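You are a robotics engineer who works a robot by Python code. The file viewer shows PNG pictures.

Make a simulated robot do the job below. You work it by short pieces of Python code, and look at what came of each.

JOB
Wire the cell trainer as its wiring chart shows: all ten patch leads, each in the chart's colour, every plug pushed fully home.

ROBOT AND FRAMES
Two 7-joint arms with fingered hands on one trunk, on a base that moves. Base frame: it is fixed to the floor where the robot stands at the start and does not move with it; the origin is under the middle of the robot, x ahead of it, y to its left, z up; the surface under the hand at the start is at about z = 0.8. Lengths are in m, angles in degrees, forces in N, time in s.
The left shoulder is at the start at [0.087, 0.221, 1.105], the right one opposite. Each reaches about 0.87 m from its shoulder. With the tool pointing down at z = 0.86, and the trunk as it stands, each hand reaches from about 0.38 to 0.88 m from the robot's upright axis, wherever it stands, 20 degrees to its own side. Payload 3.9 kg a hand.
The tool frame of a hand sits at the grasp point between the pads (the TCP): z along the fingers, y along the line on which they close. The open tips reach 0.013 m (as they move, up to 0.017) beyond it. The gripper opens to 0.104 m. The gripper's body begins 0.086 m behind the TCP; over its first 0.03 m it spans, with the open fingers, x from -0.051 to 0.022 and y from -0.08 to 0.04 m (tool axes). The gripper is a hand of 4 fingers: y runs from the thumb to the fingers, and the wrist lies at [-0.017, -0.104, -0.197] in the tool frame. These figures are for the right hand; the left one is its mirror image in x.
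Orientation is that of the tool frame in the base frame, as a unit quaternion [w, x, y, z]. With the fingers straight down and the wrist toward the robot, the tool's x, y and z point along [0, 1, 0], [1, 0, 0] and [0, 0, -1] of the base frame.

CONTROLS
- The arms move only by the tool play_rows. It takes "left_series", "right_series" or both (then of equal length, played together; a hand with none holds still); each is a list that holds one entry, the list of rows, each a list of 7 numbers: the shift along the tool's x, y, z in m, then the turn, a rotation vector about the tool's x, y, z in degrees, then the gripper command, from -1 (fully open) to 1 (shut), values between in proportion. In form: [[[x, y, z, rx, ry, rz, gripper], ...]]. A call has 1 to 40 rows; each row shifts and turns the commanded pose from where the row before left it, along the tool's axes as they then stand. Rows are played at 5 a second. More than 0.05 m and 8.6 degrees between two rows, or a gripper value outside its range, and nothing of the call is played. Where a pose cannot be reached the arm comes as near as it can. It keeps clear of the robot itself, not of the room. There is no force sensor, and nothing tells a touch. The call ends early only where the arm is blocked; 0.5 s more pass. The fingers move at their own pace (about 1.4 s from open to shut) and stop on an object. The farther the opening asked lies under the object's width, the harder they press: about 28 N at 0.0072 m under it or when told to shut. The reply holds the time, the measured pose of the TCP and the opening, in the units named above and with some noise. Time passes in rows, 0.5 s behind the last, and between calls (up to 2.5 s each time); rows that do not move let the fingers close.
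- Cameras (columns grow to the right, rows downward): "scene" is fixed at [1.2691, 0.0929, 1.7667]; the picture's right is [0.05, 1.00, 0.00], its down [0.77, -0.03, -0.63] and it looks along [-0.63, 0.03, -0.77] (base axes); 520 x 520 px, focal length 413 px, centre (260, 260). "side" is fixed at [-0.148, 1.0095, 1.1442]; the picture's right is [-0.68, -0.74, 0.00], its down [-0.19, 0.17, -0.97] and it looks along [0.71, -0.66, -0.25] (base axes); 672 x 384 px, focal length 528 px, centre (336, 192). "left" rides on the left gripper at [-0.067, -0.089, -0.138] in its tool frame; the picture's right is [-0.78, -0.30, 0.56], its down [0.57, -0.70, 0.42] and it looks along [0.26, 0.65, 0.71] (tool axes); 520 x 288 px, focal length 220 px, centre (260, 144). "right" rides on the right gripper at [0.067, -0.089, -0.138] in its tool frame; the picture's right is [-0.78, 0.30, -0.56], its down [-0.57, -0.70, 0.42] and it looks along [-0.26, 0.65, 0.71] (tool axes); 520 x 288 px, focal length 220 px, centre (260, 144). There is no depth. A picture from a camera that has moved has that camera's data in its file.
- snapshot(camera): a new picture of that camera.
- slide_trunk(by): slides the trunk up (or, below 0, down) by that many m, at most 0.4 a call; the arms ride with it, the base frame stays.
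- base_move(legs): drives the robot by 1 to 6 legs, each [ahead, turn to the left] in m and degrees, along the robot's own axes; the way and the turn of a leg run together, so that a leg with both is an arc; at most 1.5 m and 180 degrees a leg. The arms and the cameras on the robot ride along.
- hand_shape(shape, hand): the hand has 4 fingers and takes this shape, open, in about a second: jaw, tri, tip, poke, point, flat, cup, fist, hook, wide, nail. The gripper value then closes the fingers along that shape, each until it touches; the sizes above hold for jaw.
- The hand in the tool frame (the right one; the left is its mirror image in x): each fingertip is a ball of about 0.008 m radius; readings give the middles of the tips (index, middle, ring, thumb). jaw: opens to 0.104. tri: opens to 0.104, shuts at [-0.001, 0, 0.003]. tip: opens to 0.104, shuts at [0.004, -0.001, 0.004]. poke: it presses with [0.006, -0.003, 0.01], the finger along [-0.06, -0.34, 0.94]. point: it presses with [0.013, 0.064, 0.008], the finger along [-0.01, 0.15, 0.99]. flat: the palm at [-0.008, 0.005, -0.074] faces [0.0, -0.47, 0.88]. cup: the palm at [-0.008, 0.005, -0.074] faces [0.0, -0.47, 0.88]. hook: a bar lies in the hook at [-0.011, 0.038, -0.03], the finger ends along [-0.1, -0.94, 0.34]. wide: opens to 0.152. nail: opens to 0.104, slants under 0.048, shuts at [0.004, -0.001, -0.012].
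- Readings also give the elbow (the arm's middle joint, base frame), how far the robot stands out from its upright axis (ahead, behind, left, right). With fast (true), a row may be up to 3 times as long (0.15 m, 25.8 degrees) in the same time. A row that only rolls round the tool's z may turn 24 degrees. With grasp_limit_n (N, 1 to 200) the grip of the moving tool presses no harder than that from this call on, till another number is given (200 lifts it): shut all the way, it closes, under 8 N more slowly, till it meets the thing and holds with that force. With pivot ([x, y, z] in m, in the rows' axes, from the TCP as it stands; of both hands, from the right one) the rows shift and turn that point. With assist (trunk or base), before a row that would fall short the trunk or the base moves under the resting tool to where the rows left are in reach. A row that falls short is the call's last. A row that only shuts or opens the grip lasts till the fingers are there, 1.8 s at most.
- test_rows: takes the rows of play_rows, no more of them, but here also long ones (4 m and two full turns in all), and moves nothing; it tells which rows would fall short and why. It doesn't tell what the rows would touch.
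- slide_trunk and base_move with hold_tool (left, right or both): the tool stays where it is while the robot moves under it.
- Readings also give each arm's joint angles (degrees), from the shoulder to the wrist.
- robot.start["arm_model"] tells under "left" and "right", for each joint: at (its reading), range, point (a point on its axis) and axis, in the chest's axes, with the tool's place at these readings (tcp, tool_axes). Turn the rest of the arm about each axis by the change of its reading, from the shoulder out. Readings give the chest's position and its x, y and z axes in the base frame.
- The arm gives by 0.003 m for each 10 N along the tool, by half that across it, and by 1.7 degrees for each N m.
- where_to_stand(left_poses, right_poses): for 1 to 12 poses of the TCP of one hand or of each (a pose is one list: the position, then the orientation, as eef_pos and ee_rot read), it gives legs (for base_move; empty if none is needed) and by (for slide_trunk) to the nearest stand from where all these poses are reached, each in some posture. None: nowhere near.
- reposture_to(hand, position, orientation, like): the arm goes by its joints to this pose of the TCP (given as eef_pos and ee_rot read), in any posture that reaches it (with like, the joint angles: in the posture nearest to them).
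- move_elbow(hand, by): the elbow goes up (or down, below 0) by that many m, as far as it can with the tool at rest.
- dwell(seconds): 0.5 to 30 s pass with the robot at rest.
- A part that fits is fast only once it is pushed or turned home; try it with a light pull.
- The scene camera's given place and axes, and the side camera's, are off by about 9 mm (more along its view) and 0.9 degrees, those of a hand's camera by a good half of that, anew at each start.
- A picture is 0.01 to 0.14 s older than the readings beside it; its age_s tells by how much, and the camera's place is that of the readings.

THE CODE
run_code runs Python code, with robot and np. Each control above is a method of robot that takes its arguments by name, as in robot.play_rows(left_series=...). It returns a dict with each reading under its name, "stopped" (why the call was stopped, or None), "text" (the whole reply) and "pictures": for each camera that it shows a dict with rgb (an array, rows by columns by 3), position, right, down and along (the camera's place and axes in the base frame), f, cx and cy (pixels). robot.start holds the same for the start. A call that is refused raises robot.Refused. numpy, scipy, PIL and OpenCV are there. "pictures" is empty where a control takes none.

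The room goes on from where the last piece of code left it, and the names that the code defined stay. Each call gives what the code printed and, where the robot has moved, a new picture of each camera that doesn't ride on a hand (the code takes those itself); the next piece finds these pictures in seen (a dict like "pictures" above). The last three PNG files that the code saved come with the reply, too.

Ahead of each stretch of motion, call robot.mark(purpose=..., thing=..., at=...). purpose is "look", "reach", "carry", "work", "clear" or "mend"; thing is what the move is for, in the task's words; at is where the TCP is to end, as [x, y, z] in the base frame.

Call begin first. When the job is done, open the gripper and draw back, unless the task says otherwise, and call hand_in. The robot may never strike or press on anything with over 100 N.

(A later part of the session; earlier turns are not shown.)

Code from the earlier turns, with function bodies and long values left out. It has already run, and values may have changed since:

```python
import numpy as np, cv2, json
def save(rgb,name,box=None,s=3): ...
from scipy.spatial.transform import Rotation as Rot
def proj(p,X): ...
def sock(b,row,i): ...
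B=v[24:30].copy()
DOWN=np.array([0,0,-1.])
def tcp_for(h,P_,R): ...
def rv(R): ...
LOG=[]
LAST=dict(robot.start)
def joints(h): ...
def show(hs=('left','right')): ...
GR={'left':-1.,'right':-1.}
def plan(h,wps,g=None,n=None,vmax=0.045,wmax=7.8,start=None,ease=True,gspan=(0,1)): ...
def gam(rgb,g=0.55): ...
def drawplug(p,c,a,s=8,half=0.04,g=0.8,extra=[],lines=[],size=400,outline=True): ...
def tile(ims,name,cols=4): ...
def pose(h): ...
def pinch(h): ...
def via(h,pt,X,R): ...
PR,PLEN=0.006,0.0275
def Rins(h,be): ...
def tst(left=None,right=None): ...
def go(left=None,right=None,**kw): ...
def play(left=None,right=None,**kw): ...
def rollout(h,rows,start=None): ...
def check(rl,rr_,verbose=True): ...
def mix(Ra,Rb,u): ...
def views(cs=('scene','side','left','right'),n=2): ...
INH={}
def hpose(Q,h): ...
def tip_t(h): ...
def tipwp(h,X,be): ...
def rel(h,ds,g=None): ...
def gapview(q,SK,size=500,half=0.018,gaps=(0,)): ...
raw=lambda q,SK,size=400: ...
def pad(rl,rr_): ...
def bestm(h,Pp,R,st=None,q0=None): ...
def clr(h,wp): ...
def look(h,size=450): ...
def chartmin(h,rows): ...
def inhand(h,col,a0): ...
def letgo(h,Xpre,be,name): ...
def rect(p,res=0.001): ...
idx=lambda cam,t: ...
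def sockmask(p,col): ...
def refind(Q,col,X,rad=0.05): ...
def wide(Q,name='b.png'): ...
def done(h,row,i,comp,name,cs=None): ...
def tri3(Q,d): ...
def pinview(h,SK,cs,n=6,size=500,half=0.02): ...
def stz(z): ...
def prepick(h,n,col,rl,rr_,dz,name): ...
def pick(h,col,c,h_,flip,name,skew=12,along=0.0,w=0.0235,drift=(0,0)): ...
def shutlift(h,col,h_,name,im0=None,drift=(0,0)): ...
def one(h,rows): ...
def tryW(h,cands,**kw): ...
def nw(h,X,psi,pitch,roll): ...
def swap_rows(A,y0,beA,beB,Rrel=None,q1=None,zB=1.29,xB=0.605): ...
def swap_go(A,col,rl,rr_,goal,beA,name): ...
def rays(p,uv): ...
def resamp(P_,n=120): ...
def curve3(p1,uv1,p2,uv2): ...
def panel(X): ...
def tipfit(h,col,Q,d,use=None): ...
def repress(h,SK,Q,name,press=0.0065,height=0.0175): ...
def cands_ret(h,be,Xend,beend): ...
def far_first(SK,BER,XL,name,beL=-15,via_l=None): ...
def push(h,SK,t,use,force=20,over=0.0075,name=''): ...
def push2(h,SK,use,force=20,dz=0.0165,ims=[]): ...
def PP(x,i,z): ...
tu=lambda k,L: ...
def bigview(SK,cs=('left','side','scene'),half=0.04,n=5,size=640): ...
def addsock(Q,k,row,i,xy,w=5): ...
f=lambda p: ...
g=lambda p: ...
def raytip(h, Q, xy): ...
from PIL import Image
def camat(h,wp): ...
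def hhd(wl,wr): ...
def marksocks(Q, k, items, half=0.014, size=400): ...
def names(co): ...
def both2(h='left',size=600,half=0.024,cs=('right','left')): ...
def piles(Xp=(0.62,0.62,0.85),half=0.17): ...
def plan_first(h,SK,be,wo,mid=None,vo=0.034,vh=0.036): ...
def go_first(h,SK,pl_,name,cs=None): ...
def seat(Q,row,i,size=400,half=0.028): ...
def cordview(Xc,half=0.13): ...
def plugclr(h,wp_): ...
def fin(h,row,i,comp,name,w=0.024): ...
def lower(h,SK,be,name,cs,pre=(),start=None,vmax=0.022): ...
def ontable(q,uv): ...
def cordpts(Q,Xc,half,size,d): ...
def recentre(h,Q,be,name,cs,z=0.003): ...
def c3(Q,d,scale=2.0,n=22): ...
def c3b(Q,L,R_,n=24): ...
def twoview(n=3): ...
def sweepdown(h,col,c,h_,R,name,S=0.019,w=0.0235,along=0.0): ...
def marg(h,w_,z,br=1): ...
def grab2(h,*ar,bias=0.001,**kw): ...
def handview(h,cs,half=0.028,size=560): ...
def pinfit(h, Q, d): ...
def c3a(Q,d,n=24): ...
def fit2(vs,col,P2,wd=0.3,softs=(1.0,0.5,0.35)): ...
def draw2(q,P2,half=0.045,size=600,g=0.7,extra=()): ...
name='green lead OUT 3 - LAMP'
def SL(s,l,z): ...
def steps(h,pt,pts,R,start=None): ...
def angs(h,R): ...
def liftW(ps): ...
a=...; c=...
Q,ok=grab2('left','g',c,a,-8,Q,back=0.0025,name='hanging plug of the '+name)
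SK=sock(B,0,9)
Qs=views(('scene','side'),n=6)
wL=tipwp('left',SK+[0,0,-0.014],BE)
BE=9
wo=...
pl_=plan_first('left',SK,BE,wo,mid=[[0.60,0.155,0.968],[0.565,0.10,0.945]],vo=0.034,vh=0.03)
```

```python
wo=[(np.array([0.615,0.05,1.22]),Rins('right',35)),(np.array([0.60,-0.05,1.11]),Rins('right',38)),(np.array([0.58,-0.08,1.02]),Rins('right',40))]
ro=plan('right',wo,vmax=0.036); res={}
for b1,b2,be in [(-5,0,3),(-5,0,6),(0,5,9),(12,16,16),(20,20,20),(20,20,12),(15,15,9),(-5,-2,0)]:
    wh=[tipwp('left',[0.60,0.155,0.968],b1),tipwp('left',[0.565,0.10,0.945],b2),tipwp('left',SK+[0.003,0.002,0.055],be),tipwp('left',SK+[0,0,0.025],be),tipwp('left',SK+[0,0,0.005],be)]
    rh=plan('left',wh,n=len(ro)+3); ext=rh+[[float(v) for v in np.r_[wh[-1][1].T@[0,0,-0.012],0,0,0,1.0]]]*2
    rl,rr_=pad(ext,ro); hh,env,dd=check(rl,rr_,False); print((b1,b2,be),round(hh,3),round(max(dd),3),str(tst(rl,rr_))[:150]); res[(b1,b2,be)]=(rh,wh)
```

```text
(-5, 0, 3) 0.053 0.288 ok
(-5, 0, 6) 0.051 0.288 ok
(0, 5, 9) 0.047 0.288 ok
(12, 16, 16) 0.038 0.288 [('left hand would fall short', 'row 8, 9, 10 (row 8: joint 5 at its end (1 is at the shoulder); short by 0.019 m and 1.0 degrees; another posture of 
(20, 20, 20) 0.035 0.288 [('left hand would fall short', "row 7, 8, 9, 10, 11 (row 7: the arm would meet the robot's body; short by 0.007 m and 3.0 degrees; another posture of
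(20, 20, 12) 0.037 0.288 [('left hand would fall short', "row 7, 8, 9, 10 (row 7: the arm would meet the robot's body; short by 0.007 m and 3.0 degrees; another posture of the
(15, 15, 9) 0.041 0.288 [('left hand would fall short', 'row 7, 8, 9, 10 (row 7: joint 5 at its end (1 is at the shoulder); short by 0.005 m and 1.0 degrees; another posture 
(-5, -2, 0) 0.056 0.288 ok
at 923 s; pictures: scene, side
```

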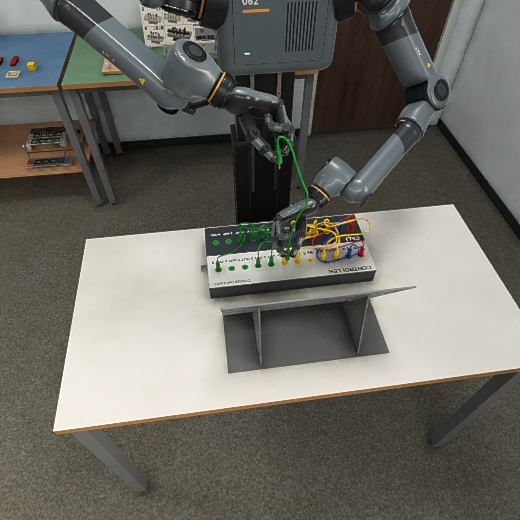

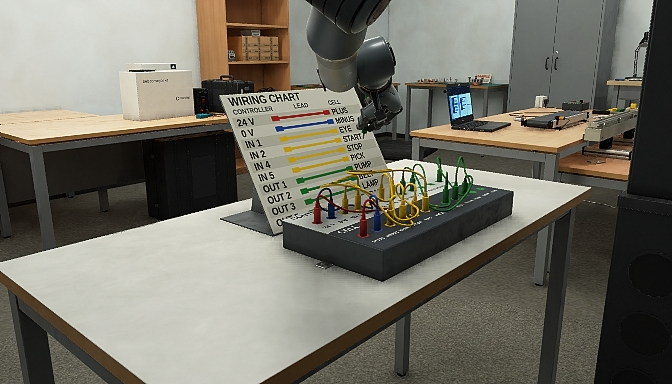

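```python
BE=3; rh,wh=res[(-5,0,3)]; rl,rr_=pad(rh,ro); name='green lead OUT 3 - LAMP, plug for OUT 3'
robot.mark(purpose='carry',thing=name,at=tcp_for('left',*wh[-1]).tolist())
r=go(rl,rr_); show(); Q=pinview('left',SK,('left','side','scene','right'),n=4,size=420,half=0.022)
tile([np.array(Image.fromarray(gam(Q[k]['rgb'],0.7)).resize((1040,576),Image.BICUBIC)) for k in ('left','right')],'b.png',1)
```

```text
t 926.1 stand [0.147  0.1707 5.5778 1.4403]
left pinch [0.5453 0.0829 0.8903] a [-0.137 -0.004 -0.991] n [ 0.989  0.052 -0.137] w 0.0024 q [   2.   13.  -49.   85. -163.   24.  116.]
right pinch [ 0.5788 -0.0813  1.0222] a [ 0.    -0.007 -1.   ] n [ 0.77   0.638 -0.005] w 0.0061 q [  57.   91. -121.  104.   12.   44.  -36.]
at 926 s; pictures: scene, side, a.png, b.png
```

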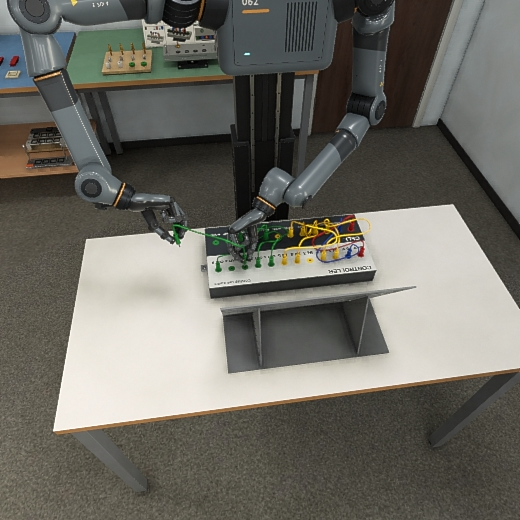

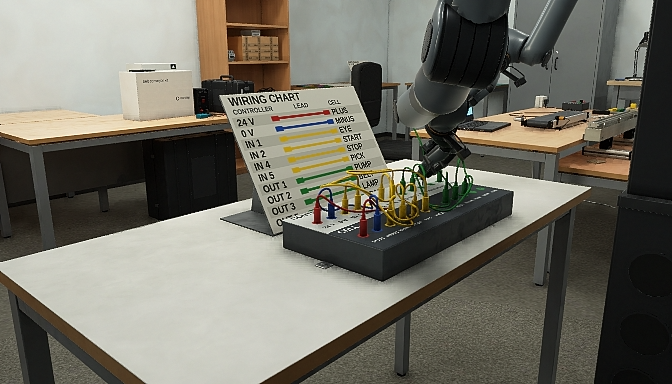

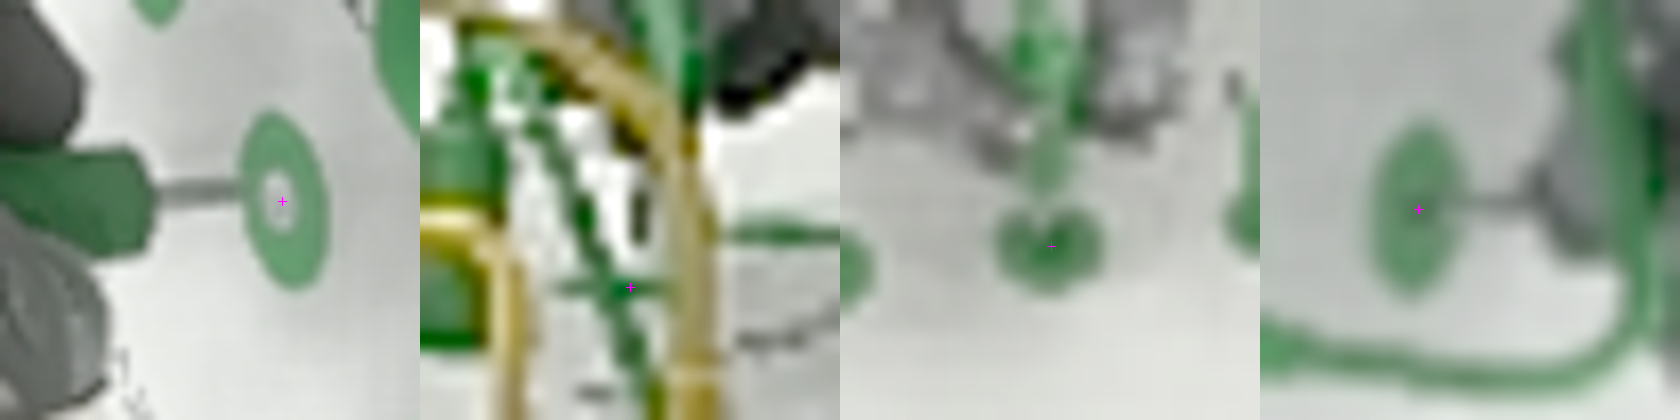

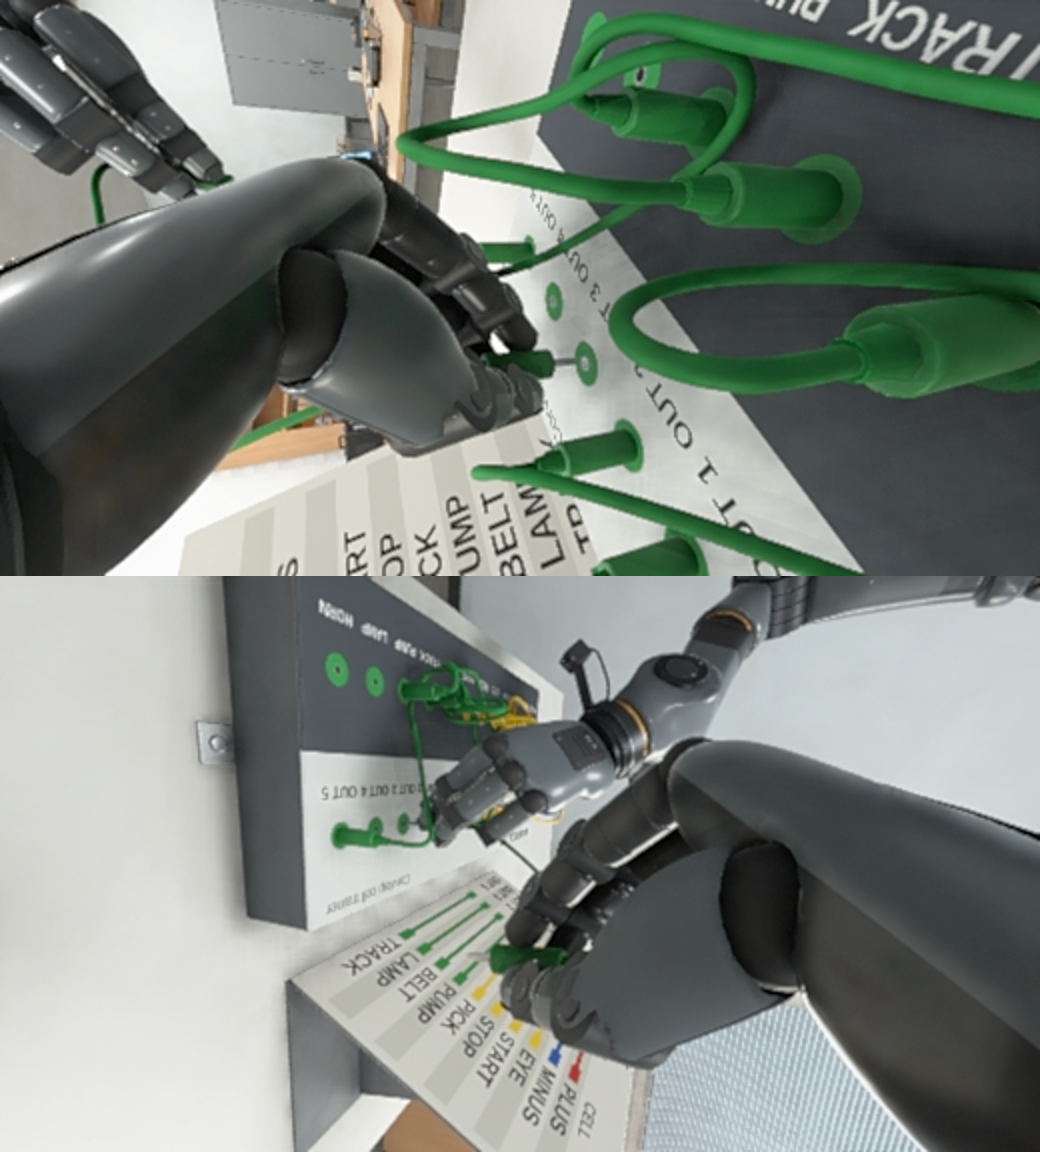

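```python
c,a,t=tipfit('left','g',Q,{'left':(246,189),'side':(640,246),'right':(1452,203)},['left','side','right'])
cm=Q['left']['position']; print(panel(cm))
```

```text
left c [-1.3 -0.4  3.2] alpha 52.4 ay 0.9 grip above base 15.0 tip [-18.2   0.1  25.2] a_w [ 0.045 -0.009 -0.999]
tip - socket [-1.1 -1.3  4.4] by tips alone [-1.2 -1.2  4.5] [-0.18  0.16  0.34  0.41 -0.07 -0.05]
[[-32.3   6.5  95.9]]
at 926 s; pictures: b.png
```

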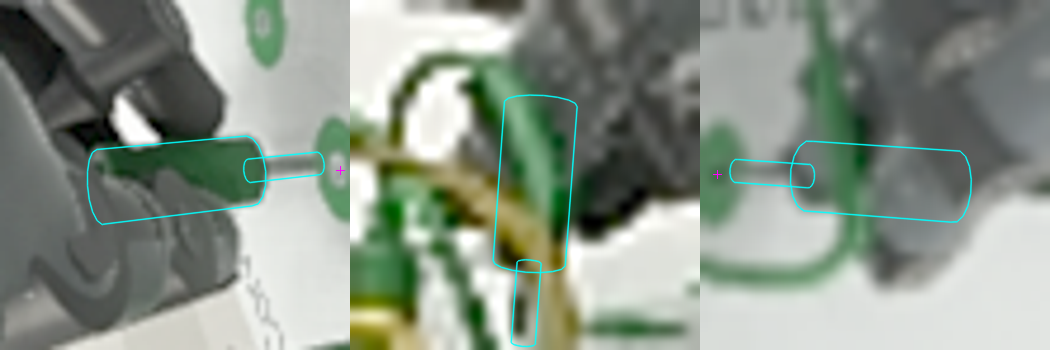

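```python
Q,comp=push('left',SK,t,('left','right','side'),name=name); print(comp)
```

```text
finger shift 0.0
tip by hand pose [ 0.5 -0.9 -1.8]
[[-0.0078, 0.0099, 0.0036], [0.011, 0.0064, 0.0036], [0.0026, -0.0108, 0.0021]]
moved [ 0.2 -1.2 -5.9] of 0.0165
0.010587360250927255
at 929 s; pictures: scene, side, a.png
```

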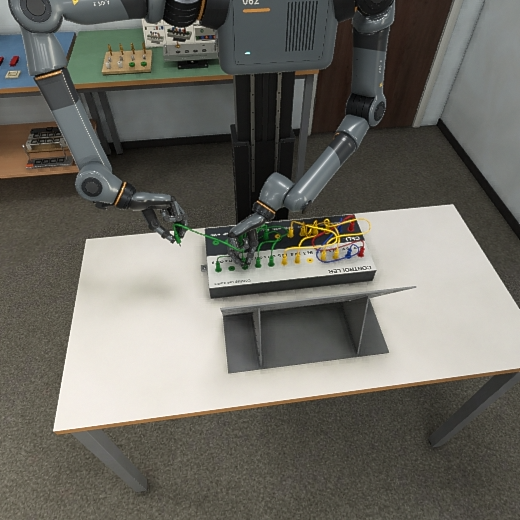

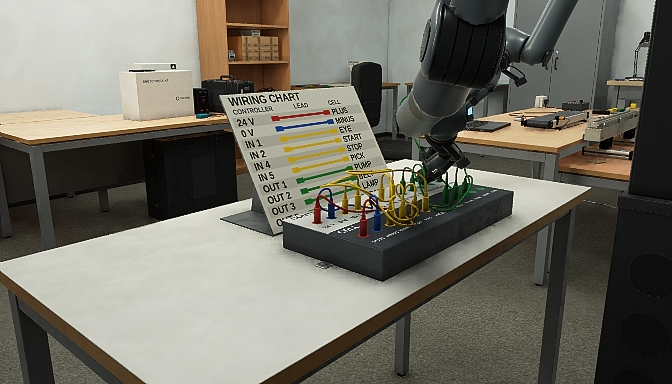

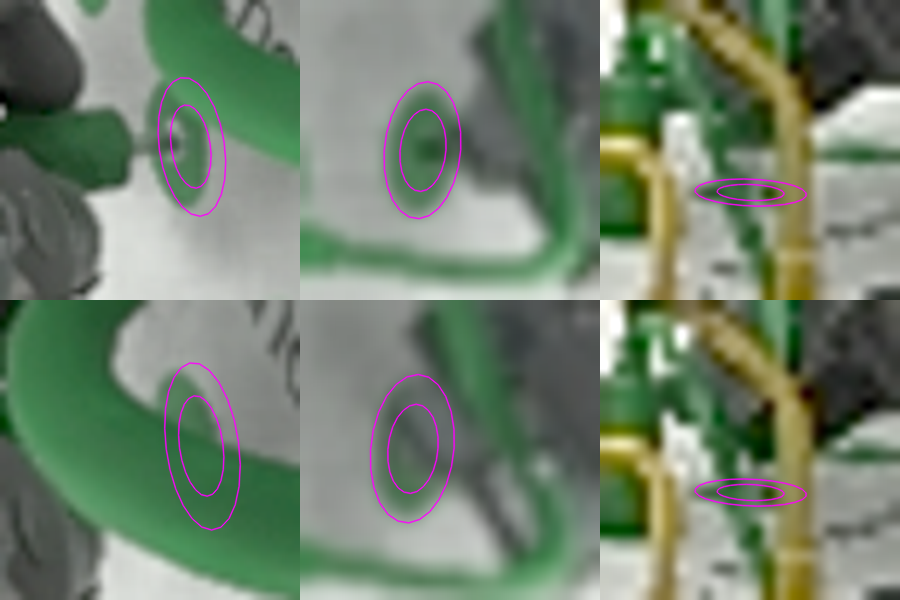

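```python
Q=views(n=5); show(('left',)); print(LAST['left_fingertips'], LAST['left_eef_pos'])
tile([drawplug(Q[k],SK+[0,0,0.02],DOWN,half=0.06,g=0.6,size=560,outline=False,extra=[SK]) for k in ('scene','side','right')],'a.png')
tile([np.array(Image.fromarray(gam(Q[k]['rgb'],0.7)).resize((1040,576),Image.BICUBIC)) for k in ('left','right')],'b.png',1)
for L_ in LOG[-3:]: print(L_['clock'],L_['left_eef_pos'],L_['left_ee_rot'],np.round(L_['left_joint angles']),L_['stopped'])
```

```text
t 929.3 stand [0.1433 0.1723 5.6011 1.4409]
left pinch [0.5475 0.0826 0.8766] a [-0.125 -0.017 -0.992] n [ 0.991  0.051 -0.126] w 0.0022 q [   3.   12.  -50.   80. -161.   20.  115.]
[[-0.0078, 0.0099, 0.0036], [0.011, 0.0064, 0.0036], [0.0305, -0.0039, -0.0638], [0.0026, -0.0108, 0.0021]] [0.5427, 0.0841, 0.8774]
926.1 [0.541, 0.0849, 0.8915] [-0.01, 0.939, 0.025, 0.343] [   2.   13.  -49.   85. -163.   24.  116.] None
927.4 [0.5434, 0.0857, 0.8847] [-0.01, 0.939, 0.025, 0.343] [   2.   13.  -50.   83. -162.   23.  116.] None
929.3 [0.5427, 0.0841, 0.8774] [-0.005, 0.937, 0.028, 0.347] [   3.   12.  -50.   80. -161.   20.  115.] None
at 929 s; pictures: a.png, b.png
```

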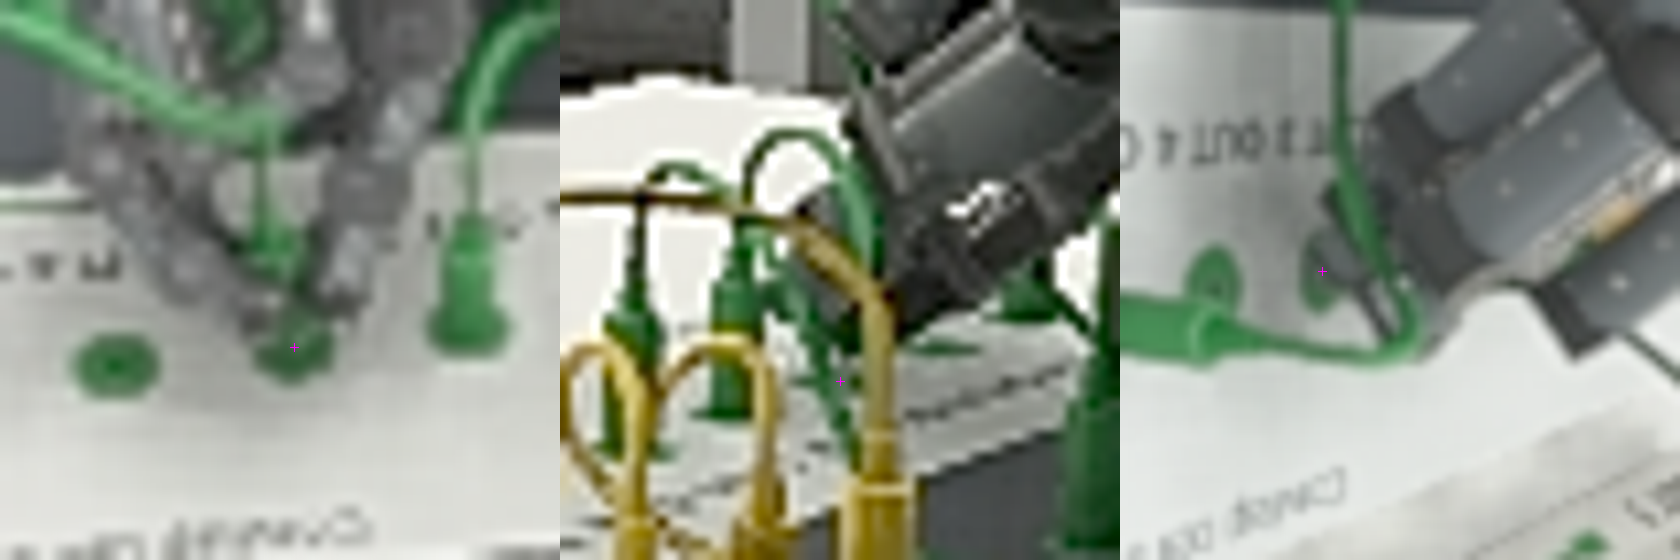

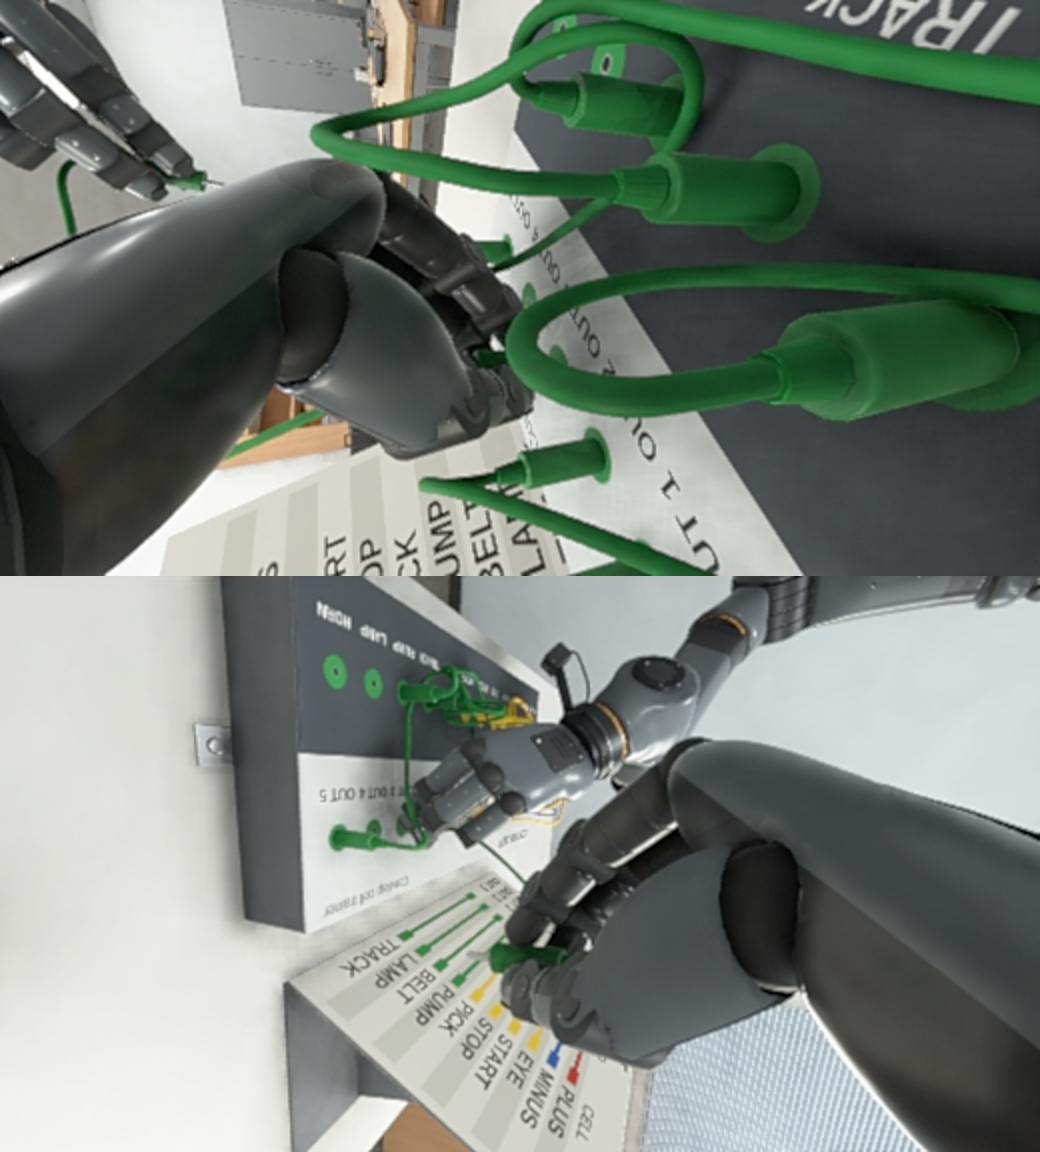

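```python
Q=views(('scene','left','side'),n=14)
ims=[drawplug(Q['scene'],SK+[0,0,0.006+PLEN/2],DOWN,half=0.035,g=0.7,size=560,outline=o,extra=[SK,SK+[0,0,0.045]]) for o in (False,True)]
ims.append(drawplug(Q['left'],SK+[0,0,0.006+PLEN/2],DOWN,half=0.035,g=0.45,size=560,outline=False,extra=[SK]))
tile(ims,'a.png'); tp,R=hpose(Q,'left'); print((tp+np.array(LAST['left_fingertips'])[[0,1,3]]@R.T-SK)*1000, (tp+R@tip_t('left')-SK)*1000)
p_,R_=pose('left'); print((p_+np.array(LAST['left_fingertips'])[[0,1,3]]@R_.T-SK)*1000)
```

```text
[[ -4.8303 -12.2961  15.5858]
 [  9.1982  -7.9179  27.8219]
 [  0.9583   8.8225  23.2927]] [ 0.8866 -2.3853 -7.6827]
[[ -4.8303 -12.2961  15.5858]
 [  9.1982  -7.9179  27.8219]
 [  0.9583   8.8225  23.2927]]
at 929 s; pictures: a.png
```

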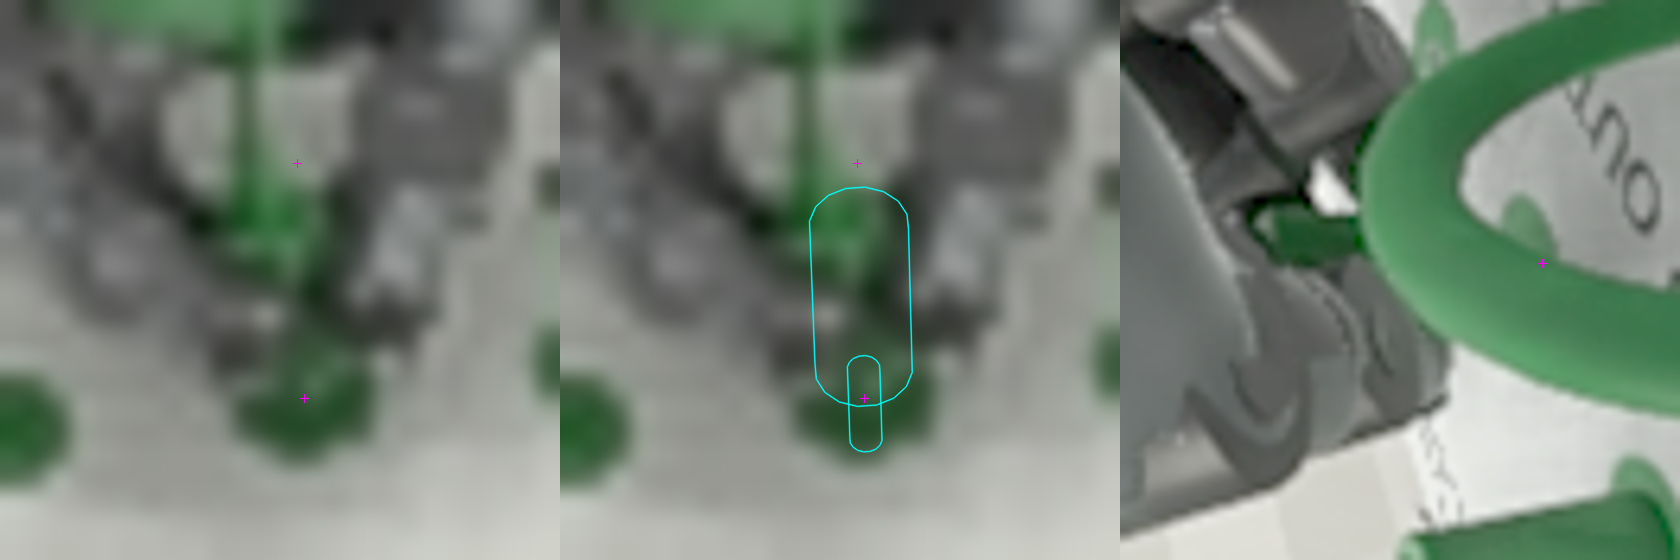

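```python
c0,a0=INH['left']
ims=[drawplug(Q['left'],tp+R@c0,R@a0,half=0.028,g=0.4,size=560,outline=o,extra=list(tp+np.array(LAST['left_fingertips'])[[0,1,3]]@R.T) if o else []) for o in (False,True)]
ims.append(drawplug(Q['side'],SK+[0,0,0.006+PLEN/2],DOWN,half=0.035,g=0.45,size=560,outline=True,extra=[SK]))
tile(ims,'a.png')
```

```text
at 929 s; pictures: a.png
```

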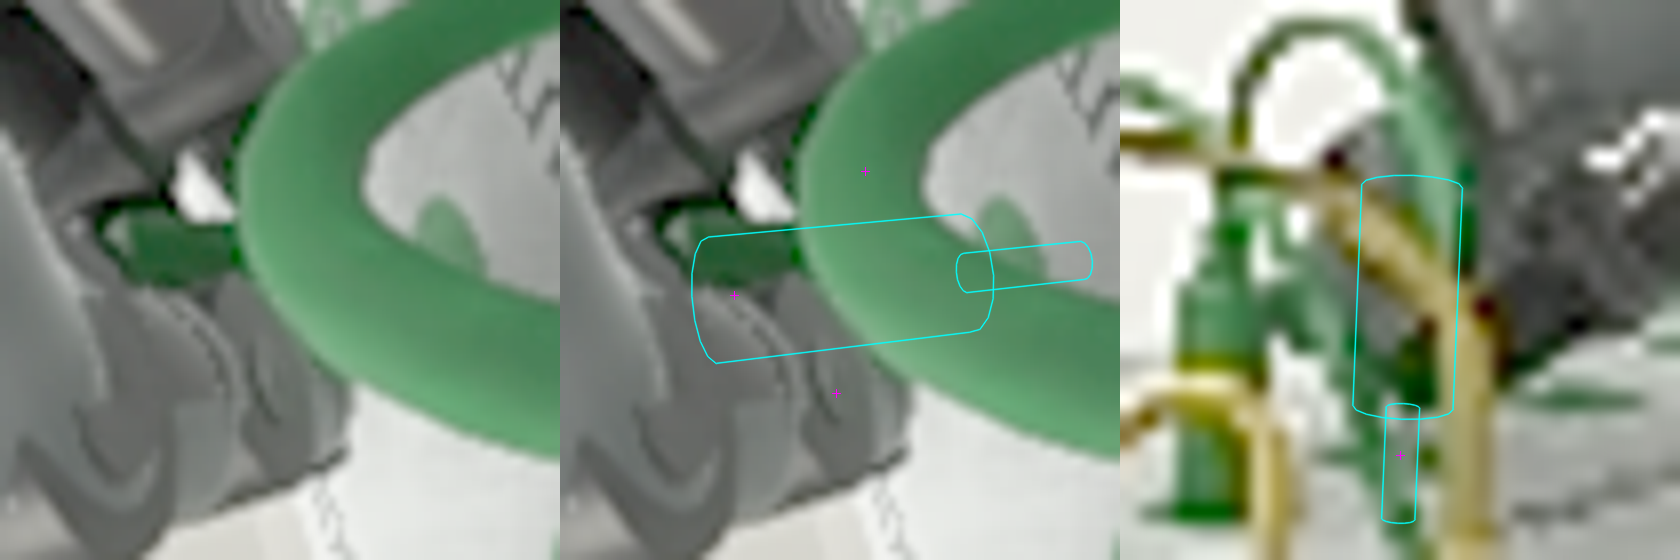

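```python
p_,R_=pose('left'); pc=p_+[0,0,-0.0092]           # where the arm is told to be
piv=R_.T@(SK-p_)
Rw=Rot.from_rotvec(np.radians([-6,4.5,0])).as_matrix(); print(Rw@[0,0,1])
def at(u,dz): return via('left',piv,SK+[0,0,dz],Rot.from_rotvec(np.radians([-6*u,4.5*u,0])).as_matrix()@R_)
seq=[at(0,-0.005),at(0,-0.002),at(0.35,-0.0015),at(0.7,-0.0015),at(1,-0.0015),at(1,-0.004),at(1,-0.0065),at(1,-0.0085)]
rows=[]; st_=(pc,R_)
for w_ in seq:
    rr1=plan('left',[w_],n=1,start=st_,ease=False); rows+=rr1; st_=(tcp_for('left',*w_),w_[1])
print(np.round(rows,4)[:,:6]); print(tst(rows,None))
```

```text
[0.0783 0.1044 0.9914]
[[ 0.0027  0.     -0.0032  0.      0.      0.    ]
 [ 0.002   0.     -0.0023  0.      0.      0.    ]
 [ 0.0009 -0.0008 -0.     -1.5137 -1.6839 -1.3281]
 [ 0.0006 -0.0008  0.0004 -1.5137 -1.6839 -1.3281]
 [ 0.0005 -0.0007  0.0003 -1.2975 -1.4433 -1.1384]
 [-0.0015 -0.0003  0.002   0.      0.      0.    ]
 [-0.0015 -0.0003  0.002   0.      0.      0.    ]
 [-0.0012 -0.0002  0.0016  0.      0.      0.    ]]
ok
at 929 s; pictures: scene, side
```

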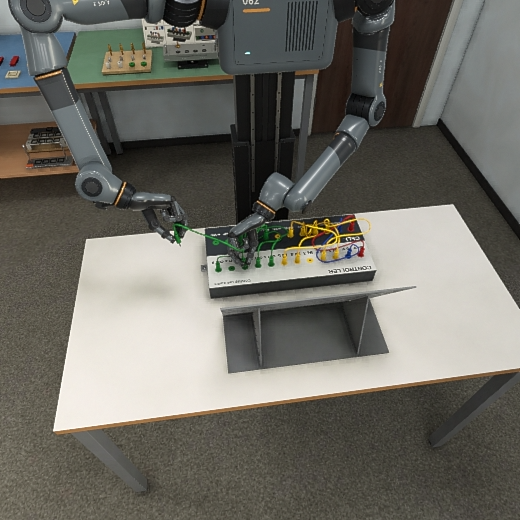

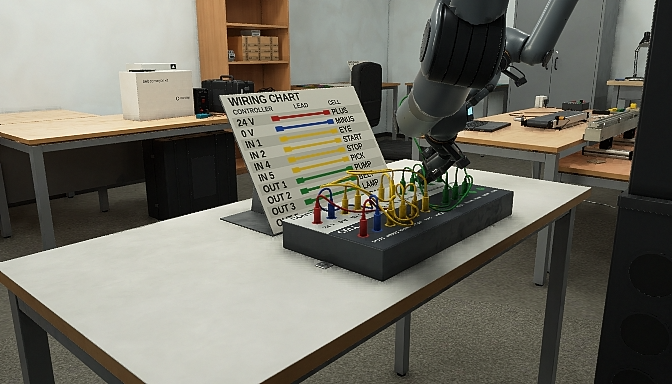

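```python
robot.mark(purpose='mend',thing=name,at=st_[0].tolist())
r=go(left=rows); p2,R2=pose('left'); print('moved',((p2-p_)*1000).round(1),'vs cmd',((p2-st_[0])*1000).round(1),np.degrees(rv(R2@R_.T)).round(1),LAST['left_fingertips'],joints('left').round())
Q=views(n=6)
tile([drawplug(Q[k],SK+[0,0,0.004+PLEN/2],DOWN,half=0.035,g=0.55,size=420,outline=o,extra=[SK]) for o in (False,True) for k in Q],'a.png',4)
```

```text
moved [ 1.3  2.3 -7.2] vs cmd [-0.5 -0.2  1.1] [-5.4  4.9 -0.1] [[-0.0078, 0.0099, 0.0036], [0.011, 0.0064, 0.0036], [0.0305, -0.0039, -0.0638], [0.0023, -0.0104, 0.0019]] [   9.   16.  -55.   76. -144.   16.  113.]
at 931 s; pictures: scene, side, a.png
```

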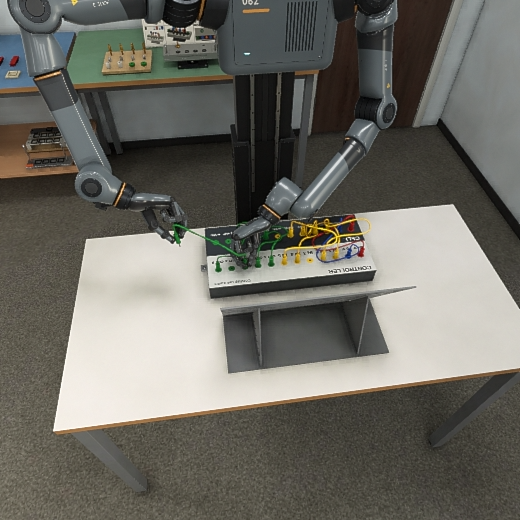

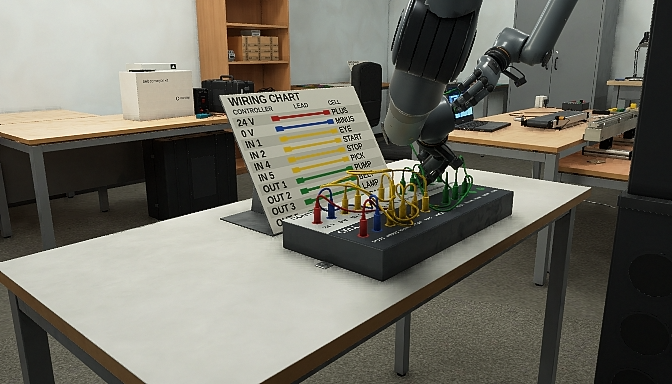

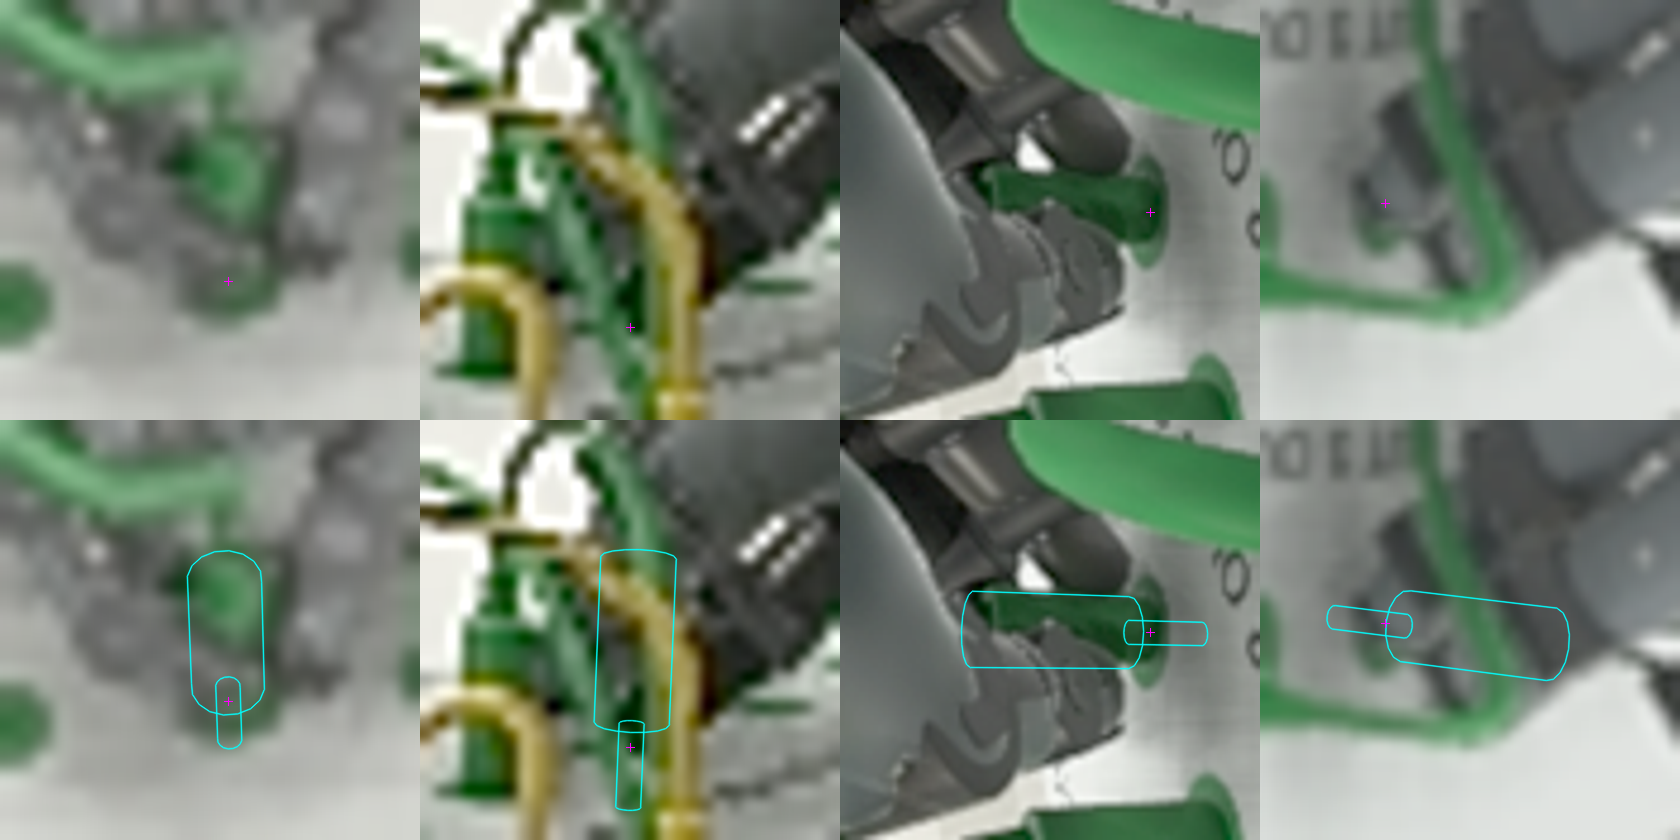

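```python
tile([gapview(Q['left'],SK,560),raw(Q['left'],SK,560),gapview(Q['left'],sock(B,0,8),560)],'a.png')
tp,R=hpose(Q,'left'); print((tp+np.array(LAST['left_fingertips'])[[0,1,3]]@R.T-SK)*1000)
```

```text
[[ -4.1643 -10.6591   9.6746]
 [ 10.8554  -5.2333  20.1941]
 [  1.8806  10.6368  14.864 ]]
at 931 s; pictures: a.png
```

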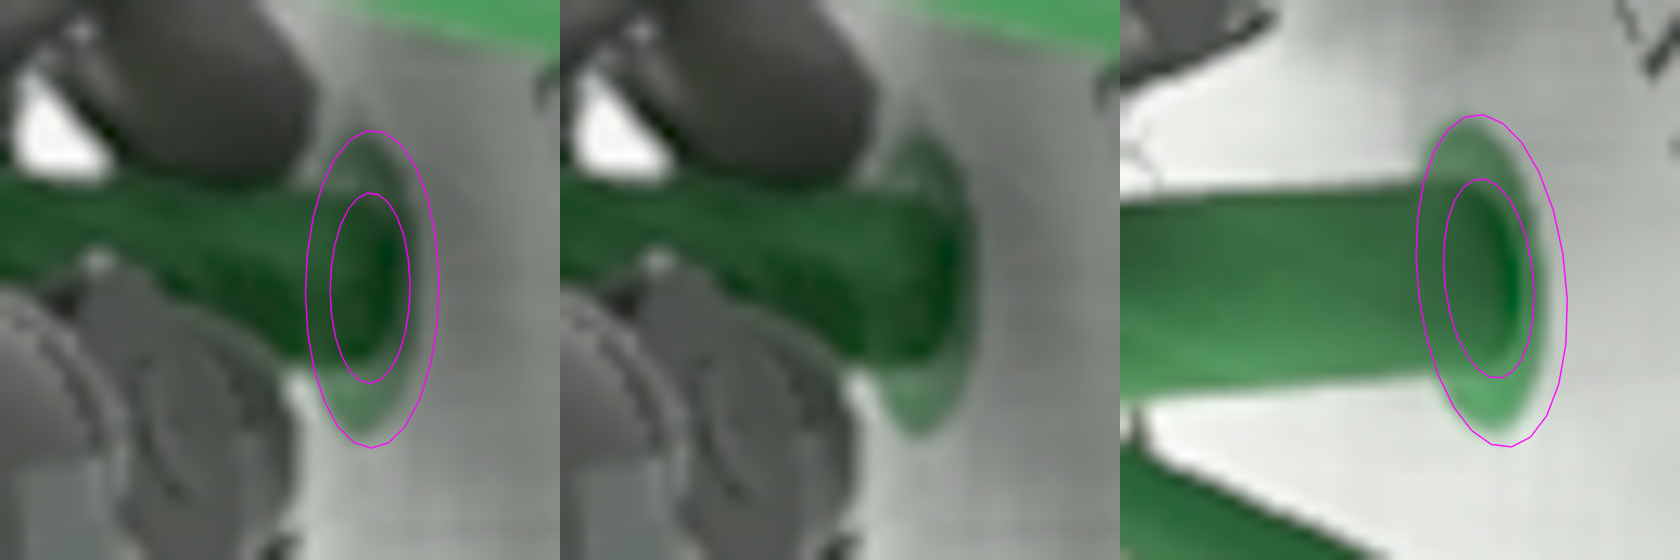

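```python
robot.mark(purpose='work',thing=name,at=(pose('left')[0]+[0,0,-0.001]).tolist())
z1=pose('left')[0]; r=play(left=rel('left',[[0,0,-0.0025]]*2)); mv=pose('left')[0]-z1; print((mv*1000).round(1),LAST['left_fingertips'])
comp=0.005+0.0011+mv[2]; Qa=views(('left',),n=3); im=gapview(Qa['left'],SK,500)
Q=fin('left',0,9,comp-0.0008,name,0.022); save(im,'b.png') if False else tile([im],'b.png')
```

```text
[0.3 0.3 0.6] [[-0.0078, 0.0099, 0.0036], [0.011, 0.0064, 0.0036], [0.0305, -0.0039, -0.0638], [0.0029, -0.0099, 0.002]]
rose [-2.   3.8 -2.7] 0.0248
t 933.9 stand [0.1456 0.1709 5.5664 1.4408]
left pinch [0.5469 0.0889 0.8671] a [-0.213 -0.107 -0.971] n [ 0.975  0.037 -0.218] w 0.0248 q [   8.   16.  -55.   76. -144.   16.  112.]
right pinch [ 0.5762 -0.0807  1.0232] a [-0.002 -0.009 -1.   ] n [ 0.768  0.64  -0.007] w 0.0055 q [  57.   91. -121.  104.   12.   44.  -36.]
at 935 s; pictures: scene, side, a.png, b.png
```

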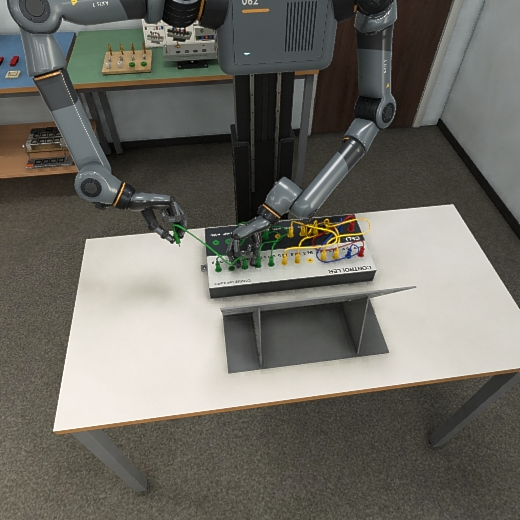

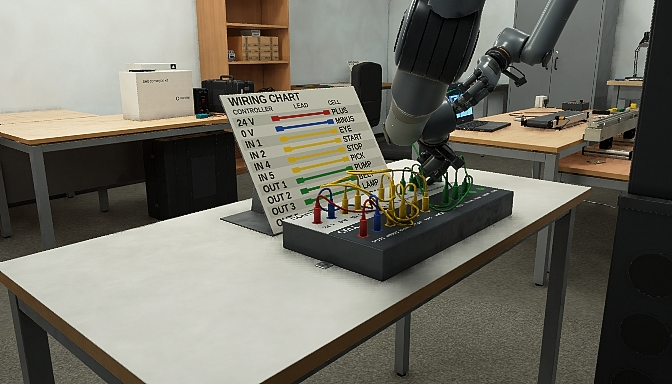

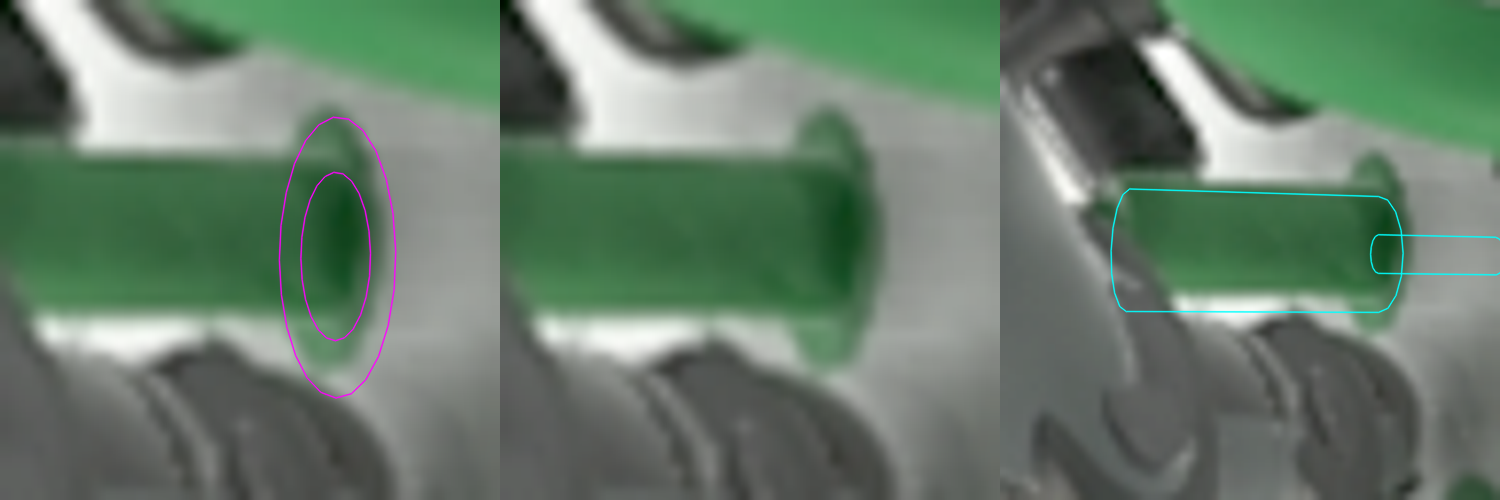

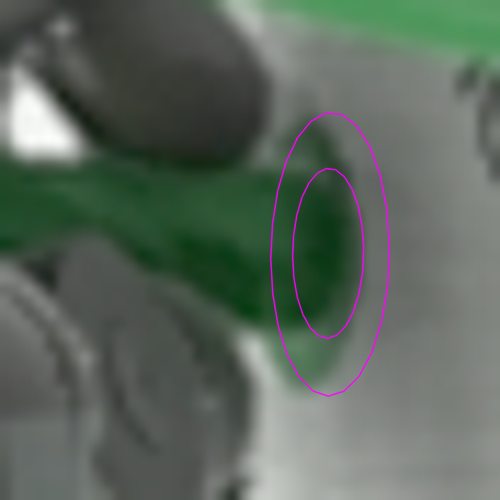

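```python
SK=sock(B,1,10); BE=35; name='green lead OUT 3 - LAMP, plug for LAMP'
P0=pinch('left'); R0=pose('left')[1]; print(R0[:,2].round(2))
w1=(P0-R0[:,2]*0.028+[0,-0.002,0.002],R0); w2=(P0-R0[:,2]*0.05+[0,0,0.045],mix(R0,Rins('left',-5),0.3))
ra=plan('left',[w1,w2],n=5,ease=False); st_=rollout('left',ra)[-1]
LW=(np.array([0.48,0.23,1.04]),Rins('left',-15))
rb=plan('left',[(np.array([0.50,0.14,1.02]),Rins('left',-8)),LW],vmax=0.035,start=st_); rl=ra+rb
wr=[tipwp('right',[0.515,-0.035,0.965],36),tipwp('right',SK+[0.008,-0.004,0.06],BE),tipwp('right',SK+[0.002,0,0.025],BE),tipwp('right',SK+[0,0,0.006],BE)]
rr_=[[0,0,0,0,0,0,GR['right']]]*5+plan('right',wr,vmax=0.024)
rl,rr_=pad(rl,rr_); hh,env,dd=check(rl,rr_); print(tst(rl,rr_)); print(plugclr('right',tipwp('right',SK+[0,0,-0.014],BE)))
if hh>0.03:
    robot.mark(purpose='carry',thing=name,at=tcp_for('right',*wr[-1]).tolist())
    r=go(rl,rr_); show(); Q=pinview('right',SK,('right','side','scene','left'),n=4,size=420,half=0.022)
    tile([np.array(Image.fromarray(gam(Q[k]['rgb'],0.7)).resize((1040,576),Image.BICUBIC)) for k in ('left','right')],'b.png',1)
```

```text
[ 0.58 -0.04 -0.81]
rows 17 hand-hand min 0.062 env min 0.009 tcp dist 0.185..0.248 end 0.248
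ok
[(0.005, 1, (1, 9)), (0.028, 1, (1, 8)), (0.061, 1, (1, 7))]
t 938.6 stand [0.1469 0.1718 5.5721 1.4401]
left pinch [0.4815 0.2281 1.0398] a [-0.003 -0.002 -1.   ] n [ 0.966 -0.259 -0.002] w 0.0228 q [   8.   64.  -57.  124. -121.   15.   97.]
right pinch [0.4443 0.0398 0.8935] a [-0.168 -0.126 -0.978] n [ 0.801  0.56  -0.21 ] w 0.0056 q [ 22.  74. -97. 114.  24.   9. -52.]
at 939 s; pictures: scene, side, a.png, b.png
```

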